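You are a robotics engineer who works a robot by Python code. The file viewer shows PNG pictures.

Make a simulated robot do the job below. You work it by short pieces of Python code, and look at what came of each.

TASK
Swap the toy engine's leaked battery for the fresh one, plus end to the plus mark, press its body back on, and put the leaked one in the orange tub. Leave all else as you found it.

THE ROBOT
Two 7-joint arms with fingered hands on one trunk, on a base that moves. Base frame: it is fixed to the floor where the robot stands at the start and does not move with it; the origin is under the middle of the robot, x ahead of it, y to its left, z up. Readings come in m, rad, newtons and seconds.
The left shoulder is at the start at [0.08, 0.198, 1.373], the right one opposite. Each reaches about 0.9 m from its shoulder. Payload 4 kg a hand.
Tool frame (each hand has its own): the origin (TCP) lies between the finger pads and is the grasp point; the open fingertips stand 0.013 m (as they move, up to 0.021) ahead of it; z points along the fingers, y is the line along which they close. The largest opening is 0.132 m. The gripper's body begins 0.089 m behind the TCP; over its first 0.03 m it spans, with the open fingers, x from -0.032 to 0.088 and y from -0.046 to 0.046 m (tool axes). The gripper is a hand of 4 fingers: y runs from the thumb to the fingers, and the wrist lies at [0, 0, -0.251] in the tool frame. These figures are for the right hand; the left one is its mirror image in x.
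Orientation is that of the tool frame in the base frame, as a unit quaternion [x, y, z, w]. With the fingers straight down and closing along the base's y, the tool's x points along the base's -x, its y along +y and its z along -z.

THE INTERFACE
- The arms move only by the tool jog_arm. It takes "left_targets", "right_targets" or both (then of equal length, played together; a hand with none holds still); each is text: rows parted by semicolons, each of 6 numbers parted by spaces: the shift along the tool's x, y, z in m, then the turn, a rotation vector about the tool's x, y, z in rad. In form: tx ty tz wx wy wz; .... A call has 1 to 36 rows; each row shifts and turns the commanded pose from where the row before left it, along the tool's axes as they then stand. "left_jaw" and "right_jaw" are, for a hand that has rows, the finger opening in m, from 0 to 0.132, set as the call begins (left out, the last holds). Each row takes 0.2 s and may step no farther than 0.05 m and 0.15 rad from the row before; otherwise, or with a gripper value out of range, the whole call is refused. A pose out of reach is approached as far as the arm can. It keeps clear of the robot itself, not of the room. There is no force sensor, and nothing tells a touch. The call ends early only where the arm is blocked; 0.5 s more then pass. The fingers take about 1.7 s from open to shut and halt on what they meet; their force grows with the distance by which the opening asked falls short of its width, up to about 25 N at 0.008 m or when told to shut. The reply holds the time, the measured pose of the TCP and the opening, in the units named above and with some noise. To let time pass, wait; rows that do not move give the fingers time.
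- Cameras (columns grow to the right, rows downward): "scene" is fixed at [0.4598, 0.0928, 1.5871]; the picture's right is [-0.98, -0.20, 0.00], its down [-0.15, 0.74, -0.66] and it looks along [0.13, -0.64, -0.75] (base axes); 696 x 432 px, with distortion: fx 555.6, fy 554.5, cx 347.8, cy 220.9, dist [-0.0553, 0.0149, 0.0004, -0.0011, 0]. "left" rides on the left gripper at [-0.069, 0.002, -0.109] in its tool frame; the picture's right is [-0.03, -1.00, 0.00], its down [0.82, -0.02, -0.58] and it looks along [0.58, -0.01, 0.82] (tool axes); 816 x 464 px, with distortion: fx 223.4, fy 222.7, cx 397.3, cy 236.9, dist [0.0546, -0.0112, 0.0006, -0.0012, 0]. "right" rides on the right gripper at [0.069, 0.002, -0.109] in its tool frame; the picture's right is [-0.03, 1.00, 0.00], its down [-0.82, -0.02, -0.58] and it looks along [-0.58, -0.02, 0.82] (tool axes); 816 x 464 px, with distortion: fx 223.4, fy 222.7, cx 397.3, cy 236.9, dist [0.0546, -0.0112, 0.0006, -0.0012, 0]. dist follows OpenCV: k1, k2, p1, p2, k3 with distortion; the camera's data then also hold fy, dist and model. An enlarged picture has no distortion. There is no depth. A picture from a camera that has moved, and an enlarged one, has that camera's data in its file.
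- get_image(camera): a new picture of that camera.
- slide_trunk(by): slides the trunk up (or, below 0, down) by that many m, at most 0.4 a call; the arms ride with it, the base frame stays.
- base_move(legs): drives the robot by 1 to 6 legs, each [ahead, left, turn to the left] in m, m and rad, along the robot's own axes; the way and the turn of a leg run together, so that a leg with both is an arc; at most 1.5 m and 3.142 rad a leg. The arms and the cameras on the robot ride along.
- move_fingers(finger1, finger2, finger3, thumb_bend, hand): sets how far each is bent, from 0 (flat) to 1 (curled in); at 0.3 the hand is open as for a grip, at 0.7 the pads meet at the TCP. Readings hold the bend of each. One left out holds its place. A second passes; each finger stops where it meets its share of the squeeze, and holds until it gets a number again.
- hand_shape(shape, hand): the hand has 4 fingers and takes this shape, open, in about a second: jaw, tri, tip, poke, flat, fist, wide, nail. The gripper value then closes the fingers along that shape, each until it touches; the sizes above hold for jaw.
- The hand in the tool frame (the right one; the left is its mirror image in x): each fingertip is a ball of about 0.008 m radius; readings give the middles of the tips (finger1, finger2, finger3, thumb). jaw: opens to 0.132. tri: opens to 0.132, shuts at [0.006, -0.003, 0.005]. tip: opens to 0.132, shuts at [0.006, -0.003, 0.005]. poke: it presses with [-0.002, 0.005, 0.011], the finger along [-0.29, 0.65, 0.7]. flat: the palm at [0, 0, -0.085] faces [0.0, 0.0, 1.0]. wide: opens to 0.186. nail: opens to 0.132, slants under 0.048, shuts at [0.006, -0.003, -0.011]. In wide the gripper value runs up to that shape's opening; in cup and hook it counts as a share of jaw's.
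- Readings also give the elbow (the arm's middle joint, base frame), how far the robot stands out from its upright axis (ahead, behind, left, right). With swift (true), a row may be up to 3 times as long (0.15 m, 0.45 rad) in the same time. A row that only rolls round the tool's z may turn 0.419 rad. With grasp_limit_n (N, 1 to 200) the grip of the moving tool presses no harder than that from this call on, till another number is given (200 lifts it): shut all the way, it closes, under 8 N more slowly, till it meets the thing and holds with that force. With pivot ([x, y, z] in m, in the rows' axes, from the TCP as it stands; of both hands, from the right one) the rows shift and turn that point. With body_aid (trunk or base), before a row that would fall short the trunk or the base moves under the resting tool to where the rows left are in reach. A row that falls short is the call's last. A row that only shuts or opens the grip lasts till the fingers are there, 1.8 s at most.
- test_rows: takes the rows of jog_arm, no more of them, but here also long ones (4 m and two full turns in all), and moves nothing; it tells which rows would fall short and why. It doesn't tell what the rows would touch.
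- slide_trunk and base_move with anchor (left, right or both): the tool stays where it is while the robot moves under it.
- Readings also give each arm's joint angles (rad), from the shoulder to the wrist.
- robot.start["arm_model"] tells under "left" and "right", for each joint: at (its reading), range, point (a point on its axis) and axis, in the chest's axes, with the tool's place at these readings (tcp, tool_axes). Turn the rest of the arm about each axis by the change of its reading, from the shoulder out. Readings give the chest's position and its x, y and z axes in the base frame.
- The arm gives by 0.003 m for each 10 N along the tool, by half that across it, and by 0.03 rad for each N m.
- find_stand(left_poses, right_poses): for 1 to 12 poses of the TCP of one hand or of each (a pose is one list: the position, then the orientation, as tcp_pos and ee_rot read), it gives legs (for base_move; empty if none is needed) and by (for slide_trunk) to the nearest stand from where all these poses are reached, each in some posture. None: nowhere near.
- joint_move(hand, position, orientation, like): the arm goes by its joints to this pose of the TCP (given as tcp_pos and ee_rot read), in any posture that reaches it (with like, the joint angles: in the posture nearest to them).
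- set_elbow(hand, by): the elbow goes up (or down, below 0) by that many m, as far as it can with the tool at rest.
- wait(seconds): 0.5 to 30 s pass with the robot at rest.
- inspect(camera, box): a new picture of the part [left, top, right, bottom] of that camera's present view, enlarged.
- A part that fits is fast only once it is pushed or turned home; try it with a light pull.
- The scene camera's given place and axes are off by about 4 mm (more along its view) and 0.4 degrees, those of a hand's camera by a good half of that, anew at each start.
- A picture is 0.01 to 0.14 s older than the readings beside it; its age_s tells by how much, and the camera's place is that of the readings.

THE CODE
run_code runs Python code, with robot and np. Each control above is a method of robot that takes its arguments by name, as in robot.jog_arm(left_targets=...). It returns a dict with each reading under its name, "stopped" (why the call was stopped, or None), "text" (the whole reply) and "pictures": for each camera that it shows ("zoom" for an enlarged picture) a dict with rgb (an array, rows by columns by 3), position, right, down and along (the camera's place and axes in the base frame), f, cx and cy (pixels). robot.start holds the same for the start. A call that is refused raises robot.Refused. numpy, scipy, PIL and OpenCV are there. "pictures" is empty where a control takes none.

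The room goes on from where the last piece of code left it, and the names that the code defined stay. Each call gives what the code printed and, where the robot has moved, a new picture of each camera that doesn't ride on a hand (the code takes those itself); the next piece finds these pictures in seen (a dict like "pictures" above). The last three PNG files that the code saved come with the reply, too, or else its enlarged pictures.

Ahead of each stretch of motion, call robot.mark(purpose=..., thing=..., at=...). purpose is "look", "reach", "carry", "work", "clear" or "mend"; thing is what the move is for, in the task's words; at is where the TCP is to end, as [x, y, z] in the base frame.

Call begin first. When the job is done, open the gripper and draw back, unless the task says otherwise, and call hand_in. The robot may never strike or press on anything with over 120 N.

Request:
begin()

```text
The code runs in /workdir/runs/start0.
clock: 0.0
left_tcp_pos: [0.4549, -0.0519, 0.9178]
left_ee_rot: [0.0, 1.0, -0.001, 0.0]
left_finger_gap: 0.132
left_shape: jaw
left_bend: [0.3, 0.3, 0.3, 0.3]
left_fingertips: [[-0.0171, 0.0745, 0.005], [0.0178, 0.0749, 0.0047], [0.0183, -0.0742, 0.0055], [-0.0183, -0.0736, 0.0059]]
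left_joint angles: [-0.585, 0.433, -0.11, 1.688, 2.009, 2.684, -2.119]
left_elbow: [0.2114, 0.1093, 1.0731]
right_tcp_pos: [0.274, -0.4185, 0.9736]
right_ee_rot: [0.0, 1.0, 0.001, 0.0]
right_finger_gap: 0.1315
right_shape: jaw
right_bend: [0.3, 0.3, 0.3, 0.3]
right_fingertips: [[0.0176, 0.0732, 0.0046], [-0.0184, 0.0739, 0.0053], [-0.0179, -0.0744, 0.0049], [0.0186, -0.0744, 0.0047]]
right_joint angles: [0.855, -0.796, 1.351, 1.442, 2.028, 2.66, -0.396]
right_elbow: [0.0798, -0.1976, 1.1319]
trunk travel left (down, up): [-0.782, 0.058]
robot x, y, heading: [0.0018, -0.0025, 0.003]
stands out: [0.551, 0.275, 0.29, 0.502]
chest position: [0.002, -0.002, 1.3737]
chest axes: [[1.0, 0.0, -0.0015], [0.0, 1.0, 0.0011], [0.0015, -0.0011, 1.0]]
at 0 s; pictures: scene
```

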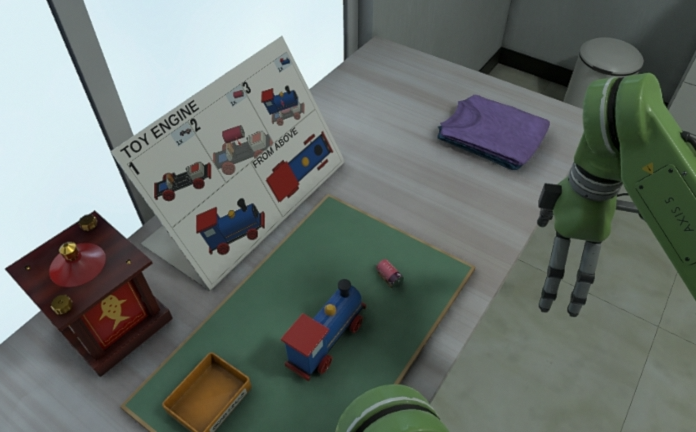

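```python
from PIL import Image
import json
print(robot.start.keys())
print({k:v for k,v in robot.start['pictures']['scene'].items() if k!='rgb'})
print(robot.start['arm_model'])
def save(p,name,scale=1):
    im=Image.fromarray(p['rgb'])
    if scale!=1: im=im.resize((int(im.width*scale),int(im.height*scale)),Image.LANCZOS)
    im.save(name)
z=robot.inspect(camera='scene',box=[100,30,360,290]); save(z['pictures']['zoom'],'card.png')
print({k:v for k,v in z['pictures']['zoom'].items() if k!='rgb'}, z['pictures']['zoom']['rgb'].shape)
l=robot.get_image(camera='left'); save(l['pictures']['left'],'l.png',1.5)
r=robot.get_image(camera='right'); save(r['pictures']['right'],'r.png',1.5)
print(l['text'])
```

```text
dict_keys(['stopped', 'text', 'clock', 'left_tcp_pos', 'left_ee_rot', 'left_finger_gap', 'left_shape', 'left_bend', 'left_fingertips', 'left_joint angles', 'left_elbow', 'right_tcp_pos', 'right_ee_rot', 'right_finger_gap', 'right_shape', 'right_bend', 'right_fingertips', 'right_joint angles', 'right_elbow', 'trunk travel left (down, up)', 'robot x, y, heading', 'stands out', 'chest position', 'chest axes', 'pictures', 'arm_model'])
{'position': array([0.4598, 0.0928, 1.5871]), 'right': array([-0.979 , -0.2037,  0.    ]), 'down': array([-0.1532,  0.7367, -0.6587]), 'along': array([ 0.1341, -0.6449, -0.7524]), 'f': 555.6, 'cx': 347.8, 'cy': 220.9, 'fy': 554.5, 'dist': array([-0.0553,  0.0149,  0.0004, -0.0011,  0.    ]), 'model': 'radial', 'age_s': 0.05}
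{'left': {'at': [-0.58521, 0.43232, -0.11048, 1.68686, 2.008, 2.68379, -2.11953], 'range': [[-1.8675, 1.8675], [-1.15192, 2.16421], [-0.45379, 1.65806], [0.03491, 2.56563], [-2.86234, 2.86234], [-2.86234, 2.86234], [-3.00197, 3.00197]], 'point': [[0.0778, 0.1991, 0.1001], [0.078, 0.199, 0.0], [0.1368, 0.16, -0.1523], [0.2098, 0.1116, -0.3001], [0.2963, 0.0543, -0.2911], [0.4528, -0.0494, -0.2028], [0.4529, -0.0496, -0.2728]], 'axis': [[-0.0015, 0.0011, 1.0], [-0.5524, -0.8336, 0.0001], [-0.5524, -0.8336, 0.0001], [-0.5524, -0.8336, 0.0001], [-0.7543, 0.4998, -0.4258], [-0.4532, 0.7402, 0.4968], [-0.0024, 0.0031, 1.0]], 'slides': [False, False, False, False, False, False, False], 'tcp': [0.4534, -0.0502, -0.4541], 'tool_axes': [[-1.0, -0.0003, -0.0024], [-0.0003, 1.0, -0.0031], [0.0024, -0.0031, -1.0]]}, 'right': {'at': [0.85434, -0.795, 1.35141, 1.44234, 2.02825, 2.65971, -0.39706], 'range': [[-1.8675, 1.8675], [-1.15192, 2.16421], [-0.45379, 1.65806], [0.03491, 2.56563], [-2.86234, 2.86234], [-2.86234, 2.86234], [-3.00197, 3.00197]], 'point': [[0.0778, -0.196, 0.1005], [0.078, -0.1961, 0.0005], [-0.0006, -0.1058, -0.1174], [0.0779, -0.1959, -0.2407], [0.1461, -0.2741, -0.2328], [0.2699, -0.4164, -0.1464], [0.2701, -0.4165, -0.2164]], 'axis': [[0.0015, -0.0011, -1.0], [-0.7541, -0.6567, -0.0004], [-0.7541, -0.6567, -0.0004], [-0.7541, -0.6567, -0.0004], [0.5969, -0.6857, 0.4166], [0.7998, -0.3357, -0.4977], [0.0026, -0.0012, -1.0]], 'slides': [False, False, False, False, False, False, False], 'tcp': [0.2706, -0.4167, -0.3977], 'tool_axes': [[-1.0, 0.0003, -0.0026], [0.0003, 1.0, -0.0012], [0.0026, -0.0012, -1.0]]}}
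{'position': array([0.4598, 0.0928, 1.5871]), 'right': array([-0.979 , -0.2037,  0.    ]), 'down': array([-0.1532,  0.7367, -0.6587]), 'along': array([ 0.1341, -0.6449, -0.7524]), 'f': 912.8, 'cx': 544.3, 'cy': 319.2, 'age_s': 0.05} (434, 696, 3)
taken
at 0 s; pictures: card.png, l.png, r.png
```

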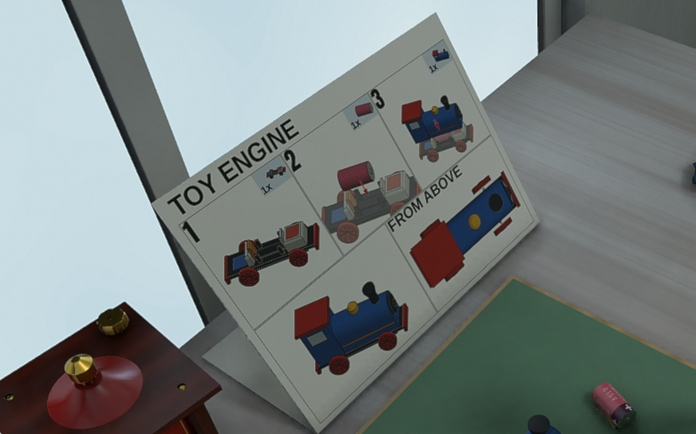

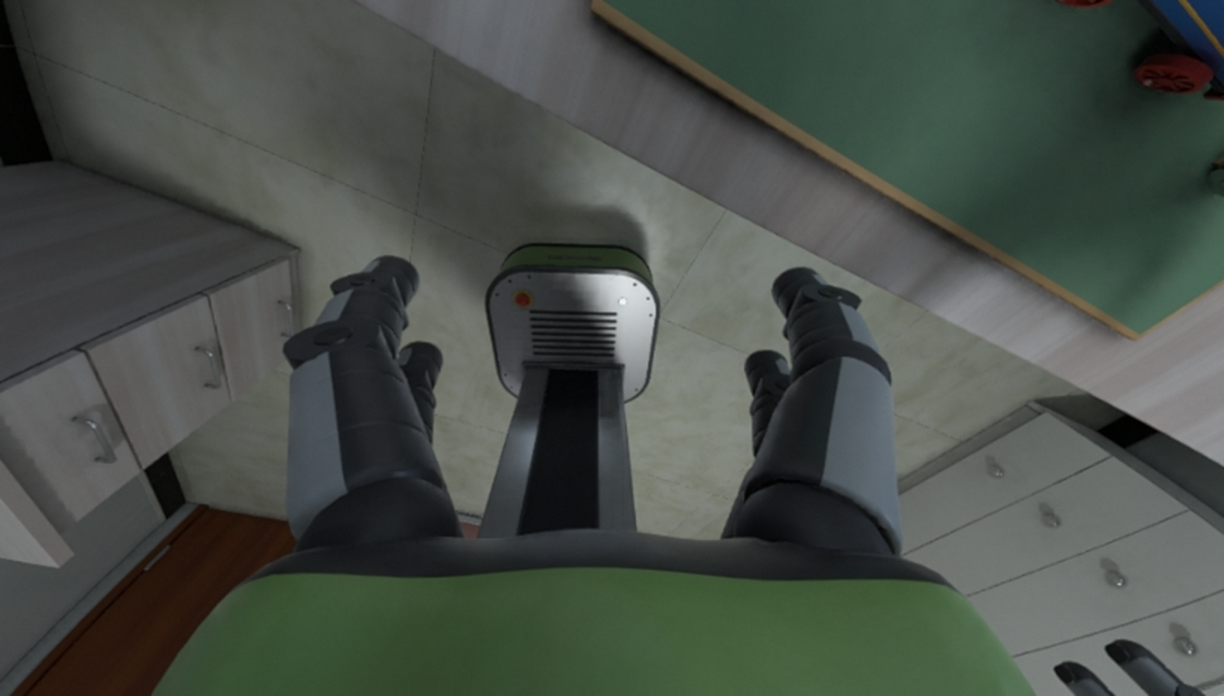

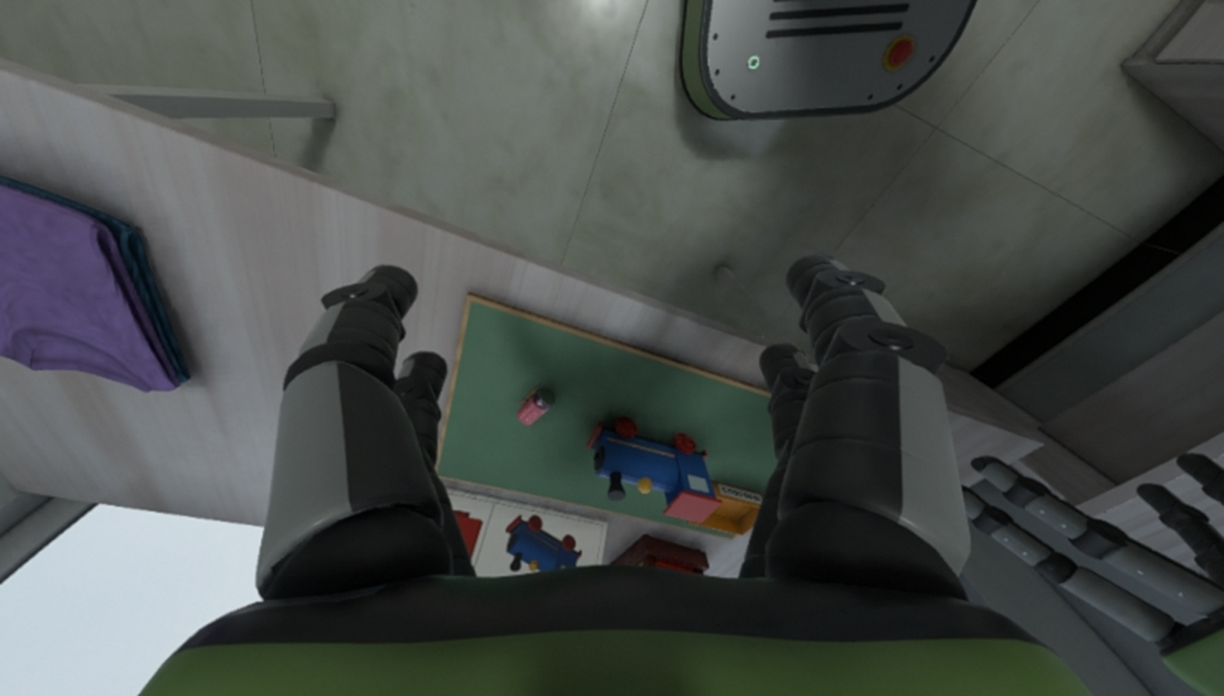

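```python
P={}
P['r0']=r['pictures']['right']; P['l0']=l['pictures']['left']; P['s0']=robot.start['pictures']['scene']
def zoom(cam,box,name,scale=1.5):
    z=robot.inspect(camera=cam,box=box)['pictures']['zoom']; P[name]=z; save(z,name+'.png',scale); return z
zoom('scene',[145,140,225,210],'c1')
zoom('scene',[200,100,300,180],'c2')
zoom('scene',[265,250,415,385],'e0')
```

```text
at 0 s; pictures: c1.png, c2.png, e0.png
```

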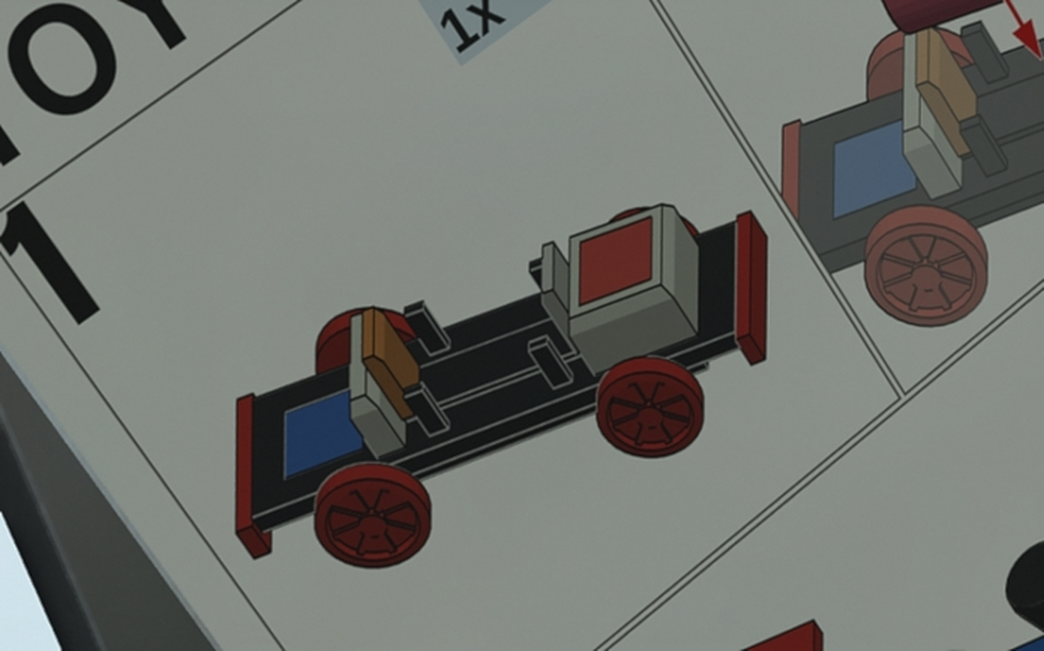

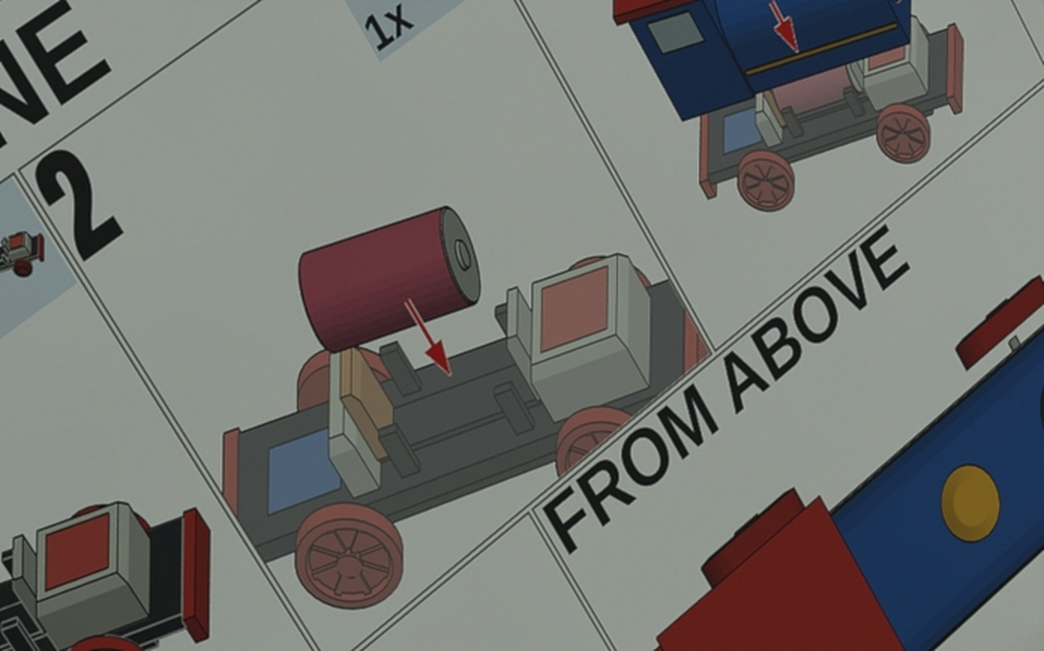

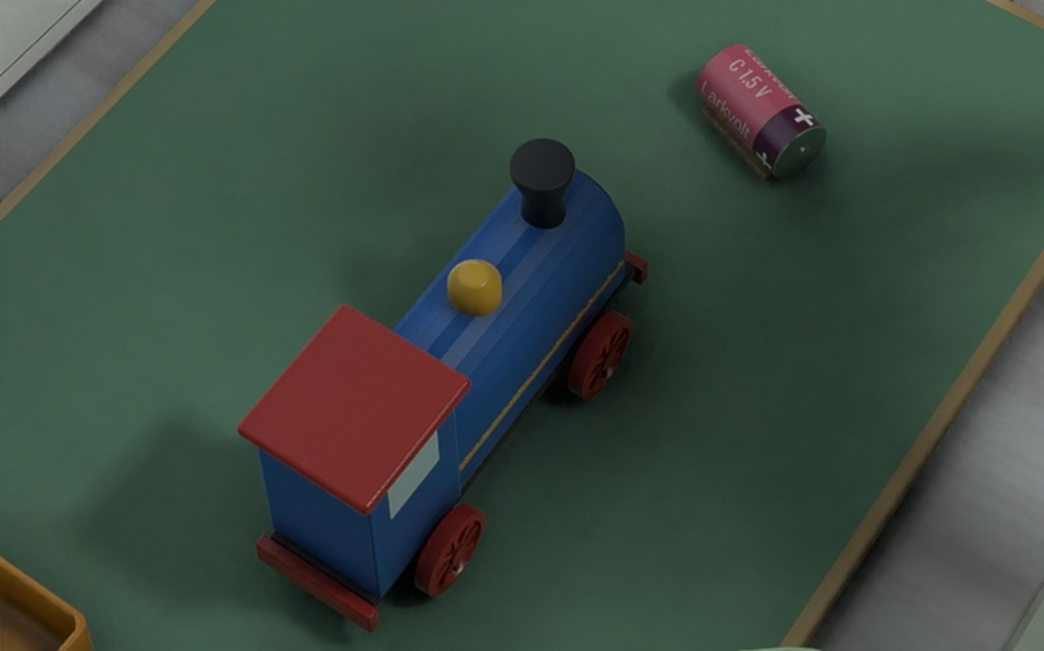

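```python
zoom('scene',[360,248,420,298],'b0')
zoom('right',[380,265,500,355],'re0')
zoom('scene',[150,340,270,432],'t0')
```

```text
at 0 s; pictures: b0.png, re0.png, t0.png
```

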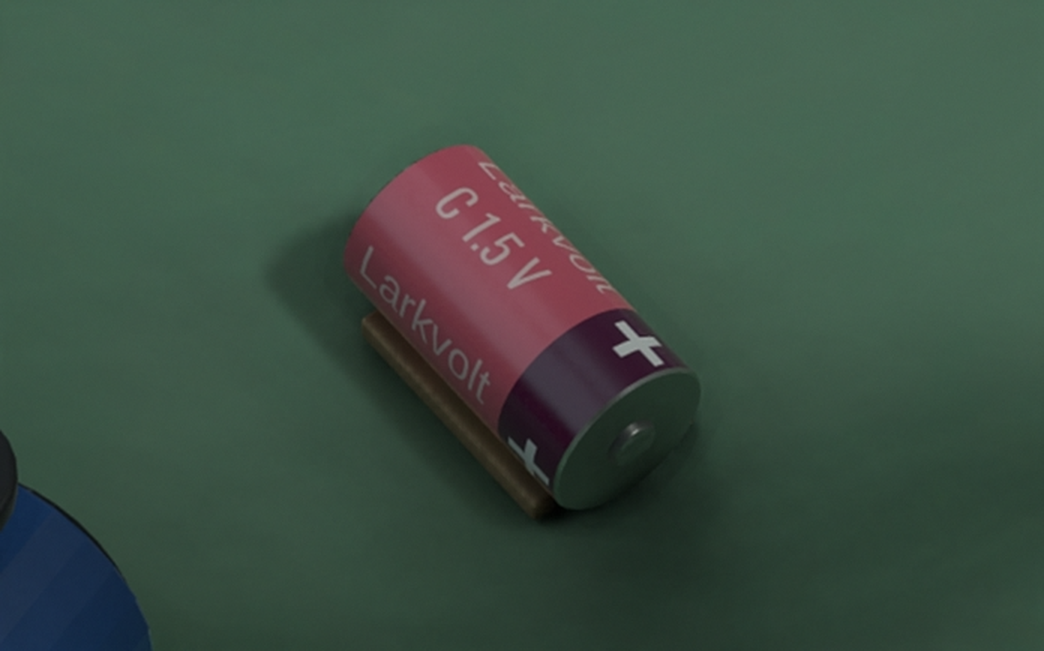

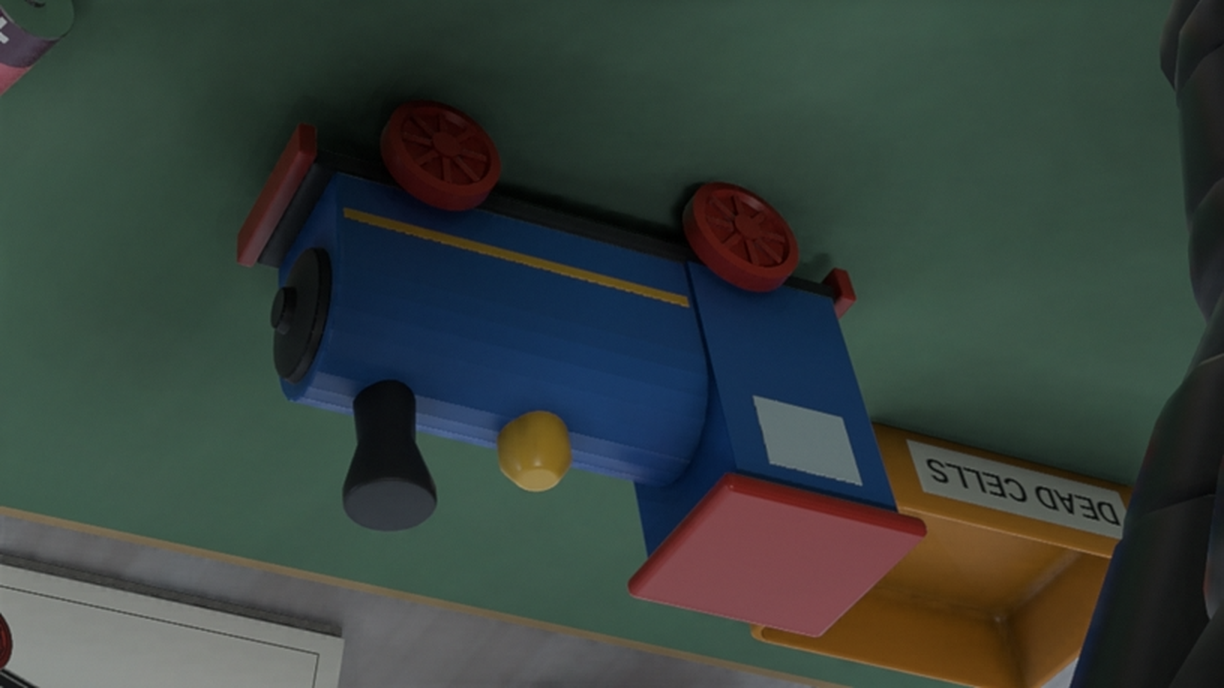

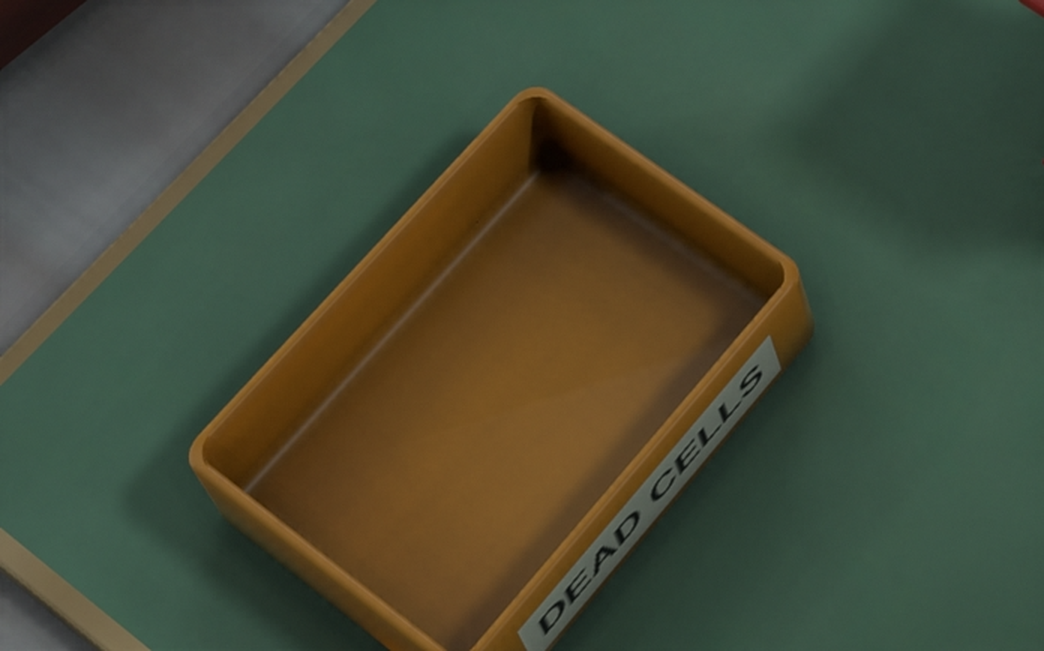

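```python
zoom('scene',[245,75,320,135],'c3')
zoom('right',[320,245,400,300],'rb0')
zoom('left',[700,0,816,140],'le0')
```

```text
at 0 s; pictures: c3.png, rb0.png, le0.png
```

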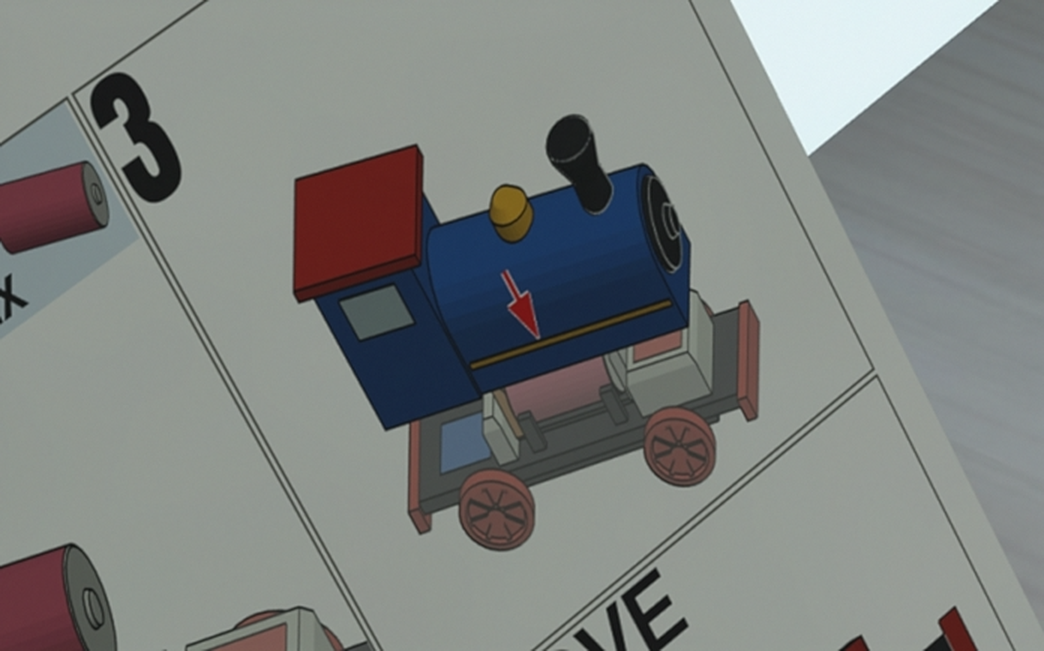

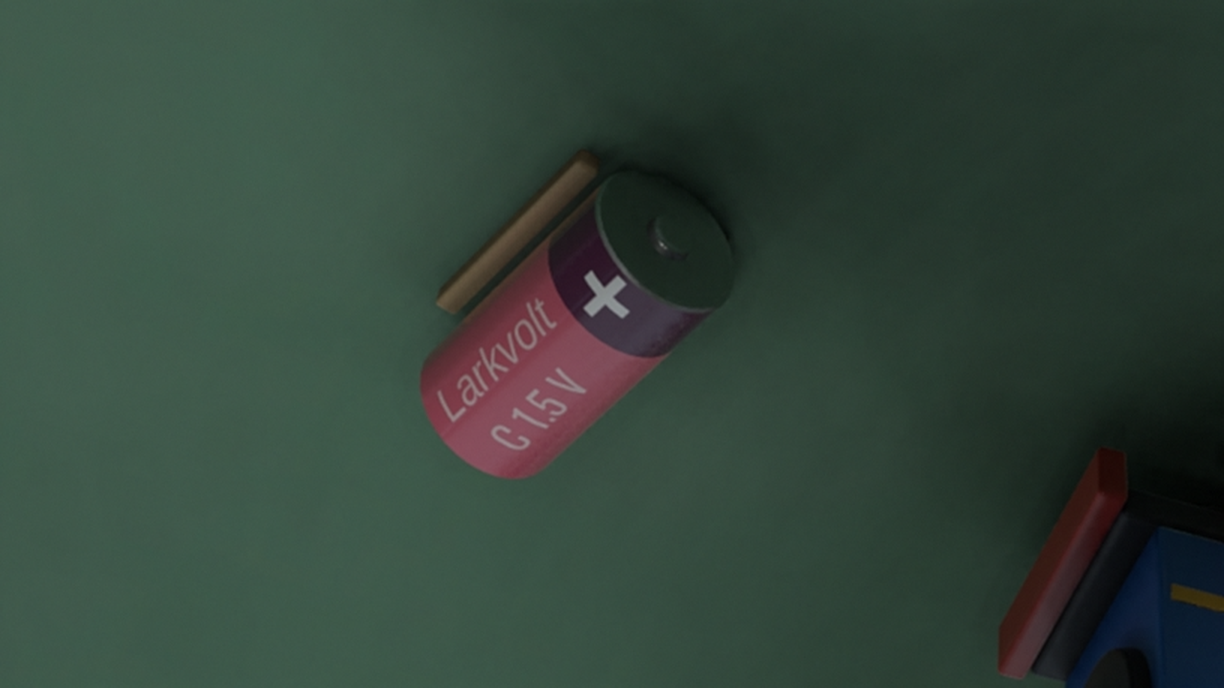

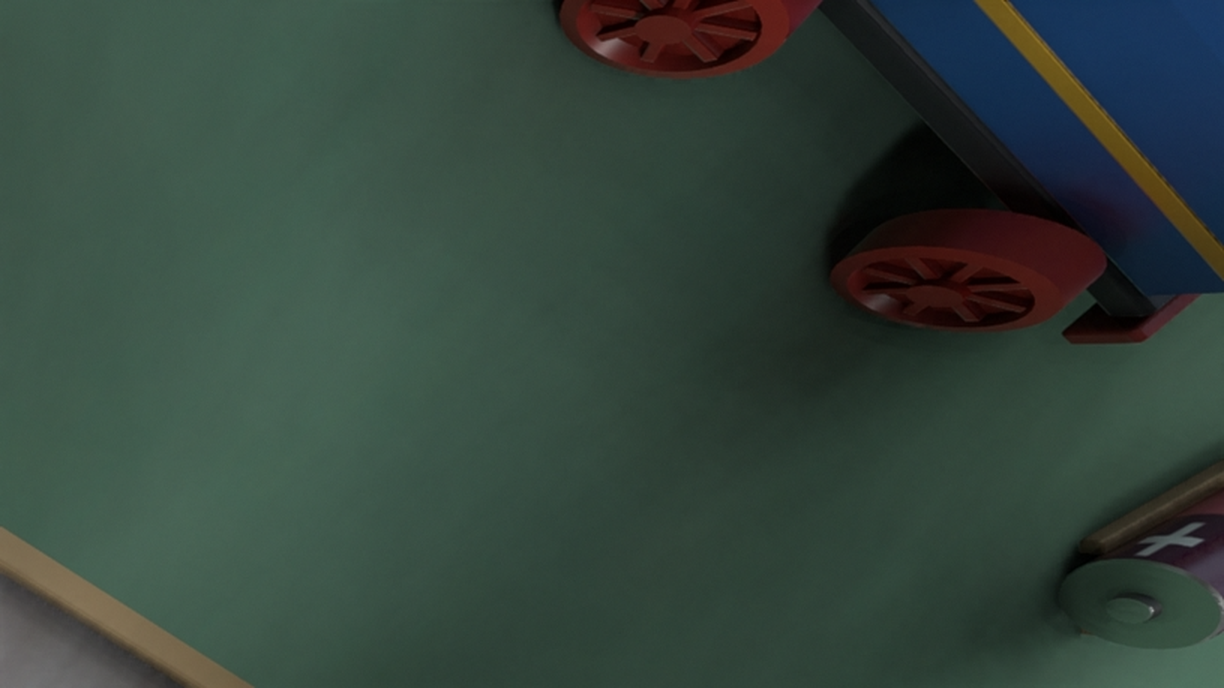

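```python
import cv2
from scipy.spatial.transform import Rotation as R
np.set_printoptions(precision=4,suppress=True)
def ray(p,u,v,s=1.5):
    if isinstance(p,str): p=P[p]
    u=(u+0.5)/s-0.5; v=(v+0.5)/s-0.5
    fy=p.get('fy',p['f'])
    if 'dist' in p and p['dist'] is not None:
        K=np.array([[p['f'],0,p['cx']],[0,fy,p['cy']],[0,0,1]])
        x,y=cv2.undistortPointsIter(np.array([[[u,v]]],float),K,np.array(p['dist']),None,None,(3,100,1e-9))[0,0]
    else:
        x=(u-p['cx'])/p['f']; y=(v-p['cy'])/fy
    d=np.array(p['along'])+x*np.array(p['right'])+y*np.array(p['down'])
    return np.array(p['position']),d/np.linalg.norm(d)
def tri(*obs):
    A=np.zeros((3,3));b=np.zeros(3);rs=[ray(*o) for o in obs]
    for o,d in rs:
        M=np.eye(3)-np.outer(d,d);A+=M;b+=M@o
    x=np.linalg.solve(A,b)
    return x,np.array([np.linalg.norm(np.cross(x-o,d)) for o,d in rs])
def onz(p,u,v,z,s=1.5):
    o,d=ray(p,u,v,s); return o+d*(z-o[2])/d[2]
def proj(p,X,s=1.5):
    if isinstance(p,str): p=P[p]
    X=np.atleast_2d(X)-p['position']
    c=np.stack([X@p['right'],X@p['down'],X@p['along']],1)
    K=np.array([[p['f'],0,p['cx']],[0,p.get('fy',p['f']),p['cy']],[0,0,1]])
    uv=cv2.projectPoints(c,np.zeros(3),np.zeros(3),K,np.array(p.get('dist',np.zeros(5)),float))[0][:,0]
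    return (uv+0.5)*s-0.5
for k in ['e0','re0','rb0','le0','b0']: print(k,{a:b for a,b in P[k].items() if a!='rgb'})
pts={
'chim':[('e0',542,165),('re0',390,503)],
'dome':[('e0',475,274),('re0',538,478)],
'roofFN':[('e0',470,383),('re0',729,478)],
'roofRN':[('e0',367,510),('re0',925,528)],
'roofRF':[('e0',240,431),('re0',820,635)],
'roofFF':[('e0',345,306),('re0',631,589)],
'wheelF':[('e0',606,355),('re0',446,144),('le0',938,297)],
'wheelR':[('e0',456,552),('re0',747,226),('le0',662,29)],
'nub':[('b0',634,440),('rb0',670,234),('le0',1127,609)],
'matc':[('s0',473,267,1),('r0',469,294),('l0',1135,339)],
}
T={}
for k,o in pts.items():
    T[k],e=tri(*o); print(k,T[k],e)
```

```text
e0 {'position': array([0.4598, 0.0928, 1.5871]), 'right': array([-0.979 , -0.2037,  0.    ]), 'down': array([-0.1532,  0.7367, -0.6587]), 'along': array([ 0.1341, -0.6449, -0.7524]), 'f': 1771.4, 'cx': 372.6, 'cy': -93.1, 'age_s': 0.05}
re0 {'position': array([ 0.2055, -0.4175,  1.0822]), 'right': array([0.0257, 0.9997, 0.0019]), 'down': array([ 0.8155, -0.0221,  0.5783]), 'along': array([ 0.5782, -0.0132, -0.8159]), 'f': 1154.8, 'cx': 189.6, 'cy': -144.2, 'age_s': 0.027}
rb0 {'position': array([ 0.2055, -0.4175,  1.0822]), 'right': array([0.0257, 0.9997, 0.0019]), 'down': array([ 0.8155, -0.0221,  0.5783]), 'along': array([ 0.5782, -0.0132, -0.8159]), 'f': 1866.9, 'cx': 717.1, 'cy': -67.4, 'age_s': 0.027}
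le0 {'position': array([ 0.5242, -0.0512,  1.0272]), 'right': array([ 0.0259, -0.9997,  0.0006]), 'down': array([-0.8154, -0.0208,  0.5786]), 'along': array([-0.5784, -0.0154, -0.8157]), 'f': 710.6, 'cx': -523.2, 'cy': 751.0, 'age_s': 0.026}
b0 {'position': array([0.4598, 0.0928, 1.5871]), 'right': array([-0.979 , -0.2037,  0.    ]), 'down': array([-0.1532,  0.7367, -0.6587]), 'along': array([ 0.1341, -0.6449, -0.7524]), 'f': 4801.9, 'cx': -17.3, 'cy': -234.6, 'age_s': 0.05}
chim [ 0.5686 -0.4022  0.8545] [0.0001 0.0001]
dome [ 0.5835 -0.3657  0.8392] [0.0002 0.0002]
roofFN [ 0.575  -0.3223  0.8454] [0.0002 0.0002]
roofRN [ 0.5959 -0.2728  0.846 ] [0.0004 0.0004]
roofRF [ 0.6415 -0.2909  0.8469] [0.0008 0.0008]
roofFF [ 0.6208 -0.3412  0.8461] [0.0002 0.0002]
wheelF [ 0.5435 -0.3841  0.7682] [0.0019 0.0007 0.0016]
wheelR [ 0.5781 -0.301   0.7679] [0.0014 0.0005 0.0013]
nub [ 0.4898 -0.4863  0.7643] [0.003  0.0013 0.0025]
matc [ 0.3573 -0.5583  0.7487] [0.0025 0.0016 0.0014]
at 0 s; pictures: none, as the robot has not moved
```

```python
zoom('scene',[275,325,345,385],'e1')
zoom('scene',[320,275,380,340],'e2')
zoom('scene',[255,125,340,210],'c4')
```

```text
at 0 s; pictures: e1.png, e2.png, c4.png
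```

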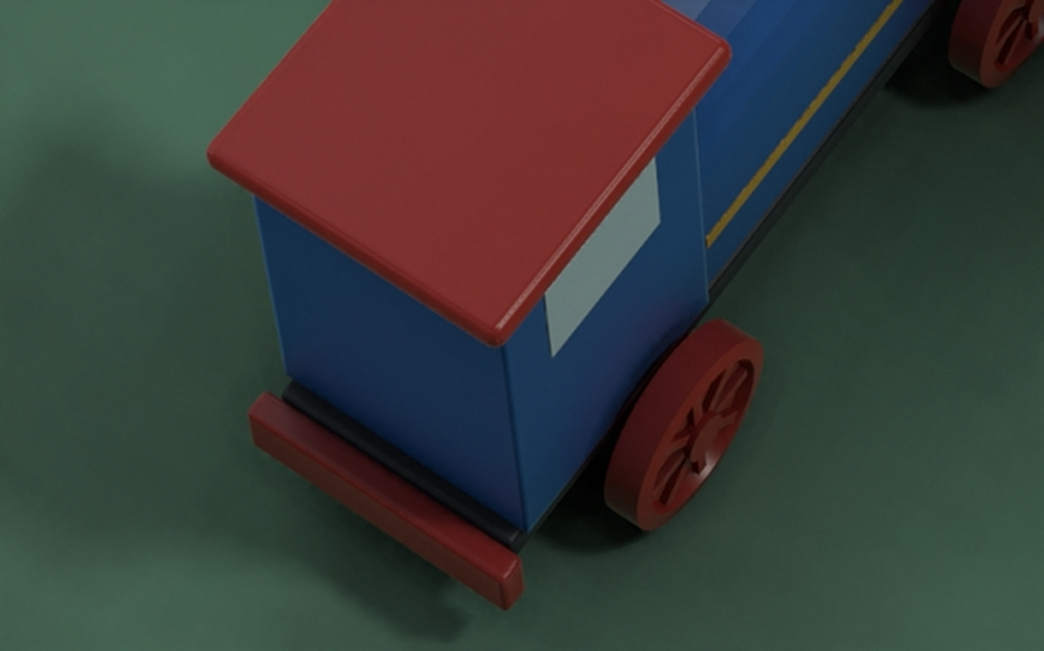

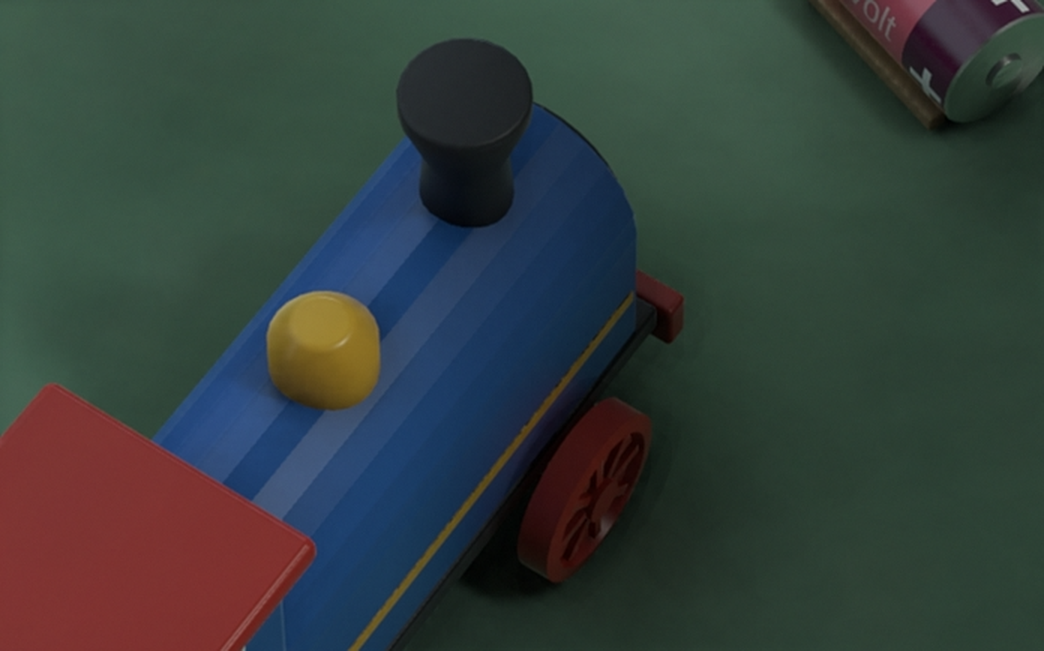

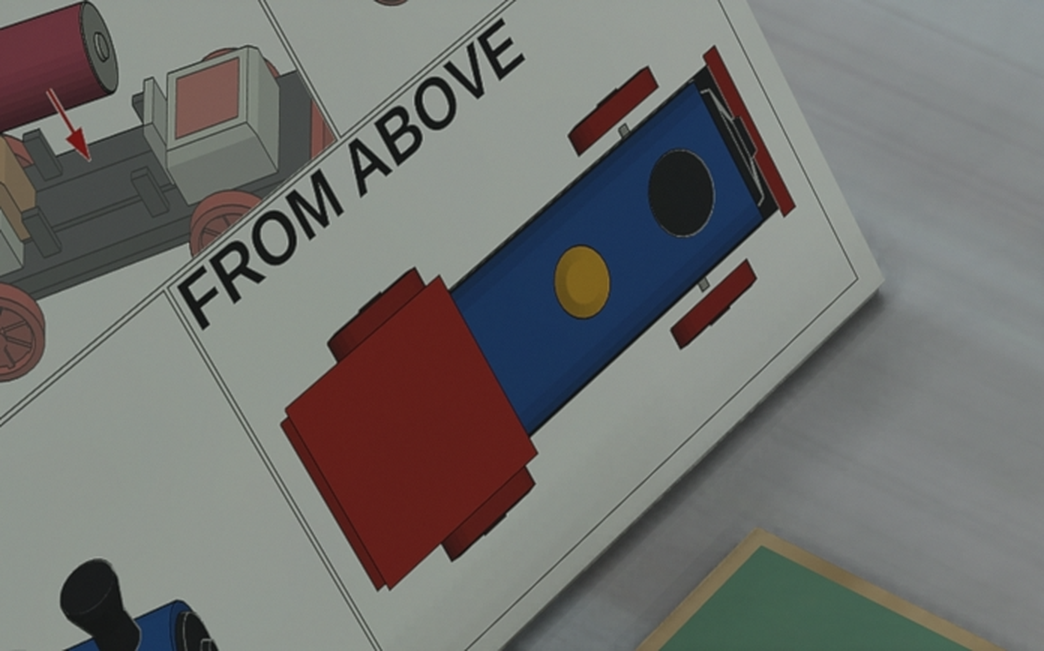

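```python
zoom('right',[385,272,435,312],'re1')
zoom('right',[435,280,485,320],'re2')
zoom('scene',[185,190,275,265],'c5')
```

```text
at 0 s; pictures: re1.png, re2.png, c5.png
```

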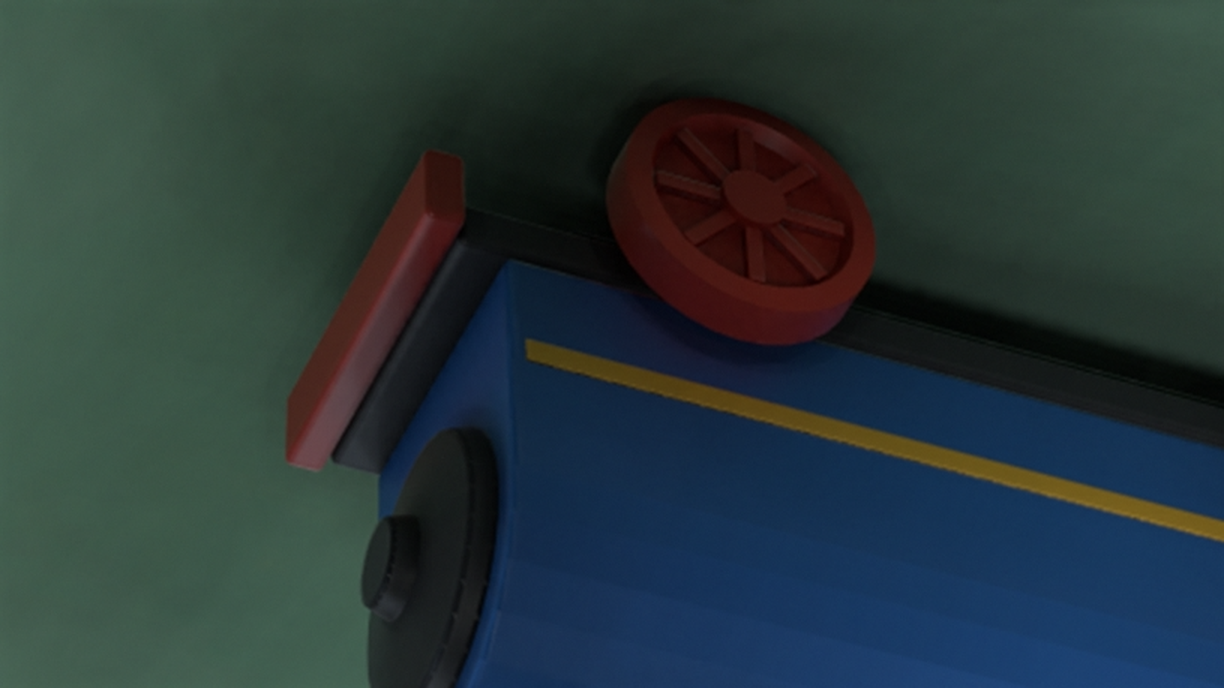

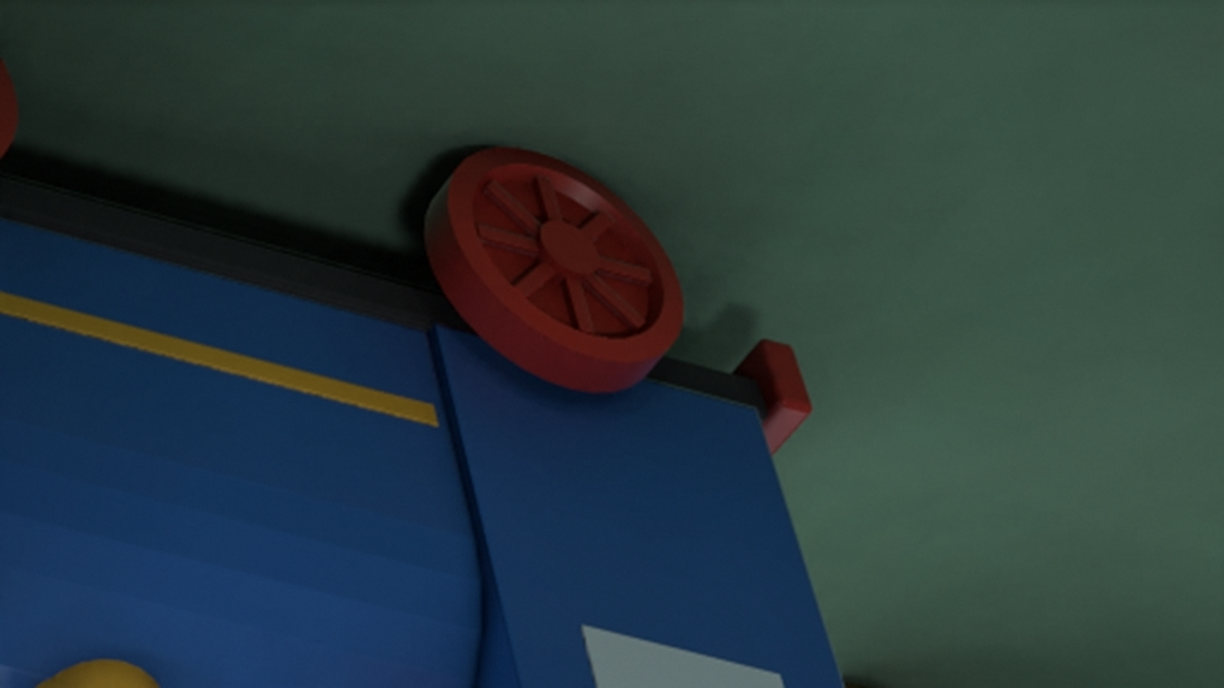

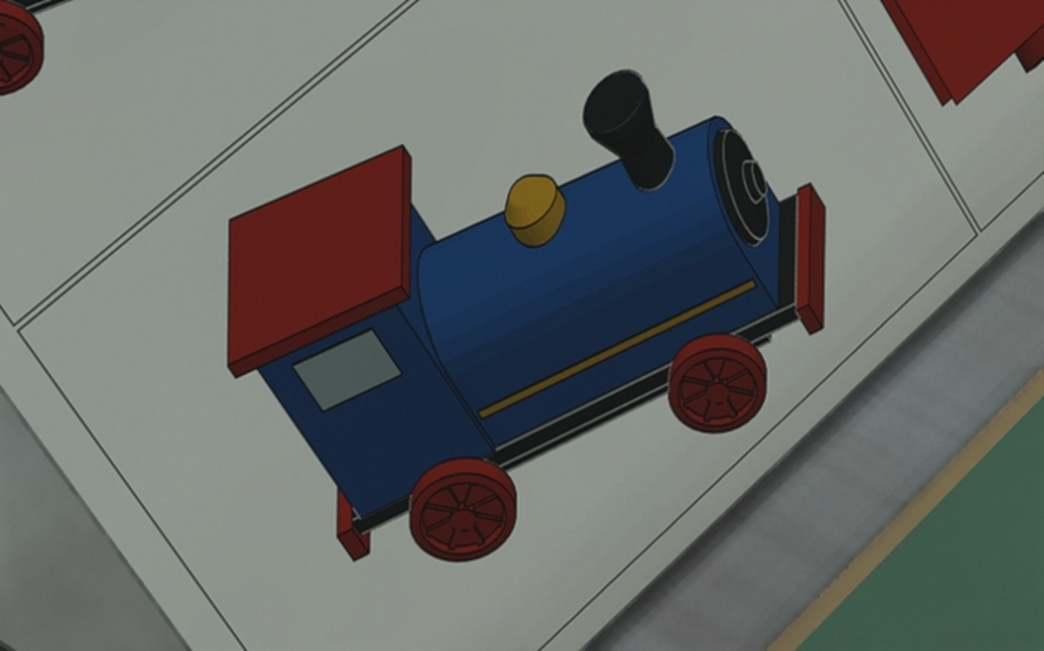

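```python
pts={
'wheelF':[('e2',607,494),('re1',755,196)],
'wheelR':[('e1',707,437),('re2',569,246)],
'bufF_top_front_near':[('e2',683,298),('re1',427,213)],
'bufF_bot_rear_near':[('e2',669,343),('re1',463,157)],
'bufR_top_rear_near':[('e1',505,574),('re2',811,407)],
'bufR_bot_rear_near':[('e1',508,610),('re2',791,346)],
'cab_rear_bot':[('e1',527,532),('re2',759,407)],
'cab_front_bot':[('e1',708,301),('re2',436,325)],
'boiler_front_bot':[('e2',636,331),('re1',509,262)],
'stripe_front':[('e2',632,297),('re1',526,349)],
'stripe_rear':[('e1',708,242),('re2',437,415)],
'win_rear_bot':[('e1',552,357),('re0',843,418)],
'win_front_bot':[('e1',661,222),('re2',582,625)],
}
for k,o in pts.items():
    T[k],e=tri(*o); print(k,T[k],e)
d=T['wheelF']-T['wheelR']; print(np.degrees(np.arctan2(d[1],d[0])))
d=T['bufF_top_front_near']-T['bufR_top_rear_near']; print(np.degrees(np.arctan2(d[1],d[0])))
d=T['stripe_front']-T['stripe_rear']; print(np.degrees(np.arctan2(d[1],d[0])))
a=np.radians(-112.4)
eu=np.array([np.cos(a),np.sin(a),0]); ez=np.array([0,0,1.]); ev=np.cross(ez,eu) # ev = engine's left (far side)
E=np.stack([eu,ev,ez],1)
rc=(T['roofFN']+T['roofRN']+T['roofRF']+T['roofFF'])/4
O=rc+eu*((T['wheelF']+T['wheelR'])/2-rc).dot(eu); O[2]=0.750
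print(O,E)
for k in T: print(k,(E.T@(T[k]-O))*1000)
for nm,uv in [('bufR_top_far',('e1',250,412)),('bufF_top_far',('re1',288,461))]:
    print(nm,E.T@(onz(*uv,T['bufR_top_rear_near'][2])-O)*1000)
print('tub')
tb=tri(('t0',790,268),('re0',0,0))
for uv in [(535,90),(797,268),(192,455)]:
    for zz in (0.78,0.785,0.79): print(uv,onz('t0',*uv,zz),E.T@(onz('t0',*uv,zz)-O))
print(tri(('t0',533,90),('re0',755,637)), tri(('t0',771,336),('re0',906,439)),tri(('t0',780,369),('re0',922,493)),tri(('t0',771,336),('re0',922,493)),tri(('t0',780,369),('re0',906,439)))
print('mat')
for uv in [(473,267),(329,196),(122,406)]: print(onz('s0',*uv,0.75,1),E.T@(onz('s0',*uv,0.75,1)-O))
print(onz('l0',591,10,0.75),E.T@(onz('l0',591,10,0.75)-O))
print('table edge')
for uv in [(552,212),(440,390)]: print(onz('s0',*uv,0.747,1),E.T@(onz('s0',*uv,0.747,1)-O))
print('card bottom')
for uv in [(211,290),(345,166)]: print(onz('s0',*uv,0.747,1),E.T@(onz('s0',*uv,0.747,1)-O))
print('box')
for uv in [(100,376),(173,316)]: print(onz('s0',*uv,0.747,1),E.T@(onz('s0',*uv,0.747,1)-O))
```

```text
wheelF [ 0.5404 -0.3836  0.7715] [0.0001 0.0001]
wheelR [ 0.5756 -0.3009  0.77  ] [0.0008 0.0008]
bufF_top_front_near [ 0.5346 -0.4209  0.7779] [0.0007 0.0007]
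bufF_bot_rear_near [ 0.536  -0.417   0.7685] [0.0003 0.0003]
bufR_top_rear_near [ 0.5981 -0.2703  0.7771] [0.0004 0.0004]
bufR_bot_rear_near [ 0.5983 -0.2698  0.7673] [0.0009 0.0009]
cab_rear_bot [ 0.5966 -0.277   0.778 ] [0.0006 0.0006]
cab_front_bot [ 0.5792 -0.3182  0.7785] [0.0008 0.0008]
boiler_front_bot [ 0.5411 -0.4117  0.7795] [0.0007 0.0007]
stripe_front [ 0.5417 -0.4103  0.7919] [0.0006 0.0006]
stripe_rear [ 0.5794 -0.3207  0.7916] [0.0006 0.0006]
win_rear_bot [ 0.5929 -0.2853  0.8175] [0.0005 0.0005]
win_front_bot [ 0.5829 -0.3091  0.8176] [0.0007 0.0007]
-113.09142921643242
-112.85476835762314
-112.80162715460021
[ 0.5885 -0.3548  0.75  ] [[-0.3811  0.9245  0.    ]
 [-0.9245 -0.3811  0.    ]
 [ 0.      0.      1.    ]]
chim [ 51.3998  -0.3545 104.4555]
dome [11.9664 -0.4891 89.158 ]
roofFN [-24.9573 -24.8773  95.3819]
roofRN [-78.6769 -24.4262  95.9941]
roofRF [-79.3124  24.6381  96.868 ]
roofFF [-24.9363  24.6655  96.0569]
wheelF [ 44.9115 -33.535   21.5007]
wheelR [-44.9115 -32.451   19.9714]
nub [159.1364 -41.1481  14.317 ]
matc [ 276.242  -136.2192   -1.2807]
bufF_top_front_near [ 81.6194 -24.6348  27.8858]
bufF_bot_rear_near [ 77.4638 -24.8614  18.4927]
bufR_top_rear_near [-81.796  -23.3377  27.0788]
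bufR_bot_rear_near [-82.3372 -23.384   17.2714]
cab_rear_bot [-75.0077 -22.2142  27.9845]
cab_front_bot [-30.2988 -22.5245  28.5347]
boiler_front_bot [ 70.6489 -22.124   29.5433]
stripe_front [ 69.0936 -22.1287  41.9181]
stripe_rear [-28.0236 -21.4479  41.6461]
win_rear_bot [-65.9834 -22.4241  67.5247]
win_front_bot [-40.1344 -22.6622  67.6438]
bufR_top_far [-82.758   22.6775  27.0788]
bufF_top_far [81.5662 23.0388 27.0788]
tub
(535, 90) [ 0.7608 -0.2785  0.78  ] [-0.1362  0.1302  0.03  ]
(535, 90) [ 0.759  -0.2762  0.785 ] [-0.1377  0.1276  0.035 ]
(535, 90) [ 0.7571 -0.2739  0.79  ] [-0.1391  0.125   0.04  ]
(797, 268) [ 0.6874 -0.249   0.78  ] [-0.1356  0.0511  0.03  ]
(797, 268) [ 0.686  -0.2469  0.785 ] [-0.137  0.049  0.035]
(797, 268) [ 0.6846 -0.2447  0.79  ] [-0.1384  0.0469  0.04  ]
(192, 455) [ 0.8021 -0.1811  0.78  ] [-0.242   0.1312  0.03  ]
(192, 455) [ 0.8    -0.1794  0.785 ] [-0.2428  0.1286  0.035 ]
(192, 455) [ 0.7978 -0.1777  0.79  ] [-0.2435  0.126   0.04  ]
(array([ 0.7606, -0.2777,  0.7831]), array([0.0008, 0.0008])) (array([ 0.6913, -0.2375,  0.7612]), array([0.003, 0.003])) (array([ 0.6882, -0.2319,  0.7753]), array([0.005, 0.005])) (array([ 0.6896, -0.2348,  0.7773]), array([0.0013, 0.0013])) (array([ 0.6899, -0.2346,  0.759 ]), array([0.0008, 0.0008]))
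mat
[ 0.356  -0.5599  0.75  ] [ 0.2782 -0.1368  0.    ]
[ 0.6614 -0.6844  0.75  ] [0.2769 0.193  0.    ]
[ 0.8763 -0.1749  0.75  ] [-0.276   0.1975  0.    ]
[ 0.5703 -0.0474  0.75  ] [-0.2773 -0.134   0.    ]
table edge
[ 0.2034 -0.7367  0.747 ] [ 0.4998 -0.2105 -0.003 ]
[ 0.3924 -0.3057  0.747 ] [ 0.0293 -0.2    -0.003 ]
card bottom
[ 0.8188 -0.4129  0.747 ] [-0.0341  0.2351 -0.003 ]
[ 0.6483 -0.7836  0.747 ] [ 0.3737  0.2187 -0.003 ]
box
[ 0.9365 -0.2151  0.747 ] [-0.2618  0.2685 -0.003 ]
[ 0.8647 -0.347   0.747 ] [-0.1125  0.2524 -0.003 ]
at 0 s; pictures: none, as the robot has not moved
```

```python
a=np.radians(-112.6)
eu=np.array([np.cos(a),np.sin(a),0]); ev=np.cross(ez,eu); E=np.stack([eu,ev,ez],1)
def W(u,v,z): return O+E@np.array([u,v,z])/1000
def EF(X): return (np.asarray(X)-O)@E*1000
def Rxz(x,z):
    x=np.array(x,float);z=np.array(z,float);z/=np.linalg.norm(z);x-=z*(x@z);x/=np.linalg.norm(x)
    return R.from_matrix(np.stack([x,np.cross(z,x),z],1))
p=np.radians(30)
Rhold=Rxz(ez*np.cos(p)-eu*np.sin(p),-eu*np.cos(p)-ez*np.sin(p))
Rdown=Rxz(eu,-ez)
pose=lambda X,r:list(map(float,X))+list(map(float,r.as_quat()))
# battery ends
print('bat',EF(onz('b0',634,440,0.7645)),EF(onz('rb0',670,234,0.7645)))
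print('bat minus',EF(onz('b0',413,217,0.7645)),EF(onz('rb0',483,415,0.7645)))
bd=E@np.array([-0.5,-0.86,0])
Lp=[pose(W(12,0,60),Rdown),pose(W(12,0,130),Rdown),pose(W(-130,-80,32),Rdown),pose(W(-190,90,30),Rdown)]
Rp=[pose(W(46,0,42),Rhold),pose(W(172,-20,25),Rxz(bd,-ez)),pose(W(-5,0,52),Rdown)]
print(robot.find_stand(left_poses=Lp,right_poses=Rp)['text'])
print('floor things',EF(onz('r0',330,110,0)),EF(onz('r0',725,270,0)))
print('base corners',onz('r0',700,110,0.2),onz('r0',880,110,0.2),onz('r0',690,40,0.2))
zoom('scene',[510,150,660,330],'h0')
zoom('right',[620,280,816,464],'h1')
```

```text
bat [162.0512 -42.1463  14.5   ] [158.3367 -39.3986  14.5   ]
bat minus [177.3464   3.5025  14.5   ] [175.2903   8.6287  14.5   ]
legs: [[0.3, -0.15, 0.0]]
by: -0.1
floor things [ 826.5556  -84.8703 -750.    ] [-347.2223  -95.2345 -750.    ]
base corners [ 0.207  -0.1988  0.2   ] [0.2235 0.1701 0.2   ] [ 0.1021 -0.2351  0.2   ]
at 0 s; pictures: scene, h0.png, h1.png
```

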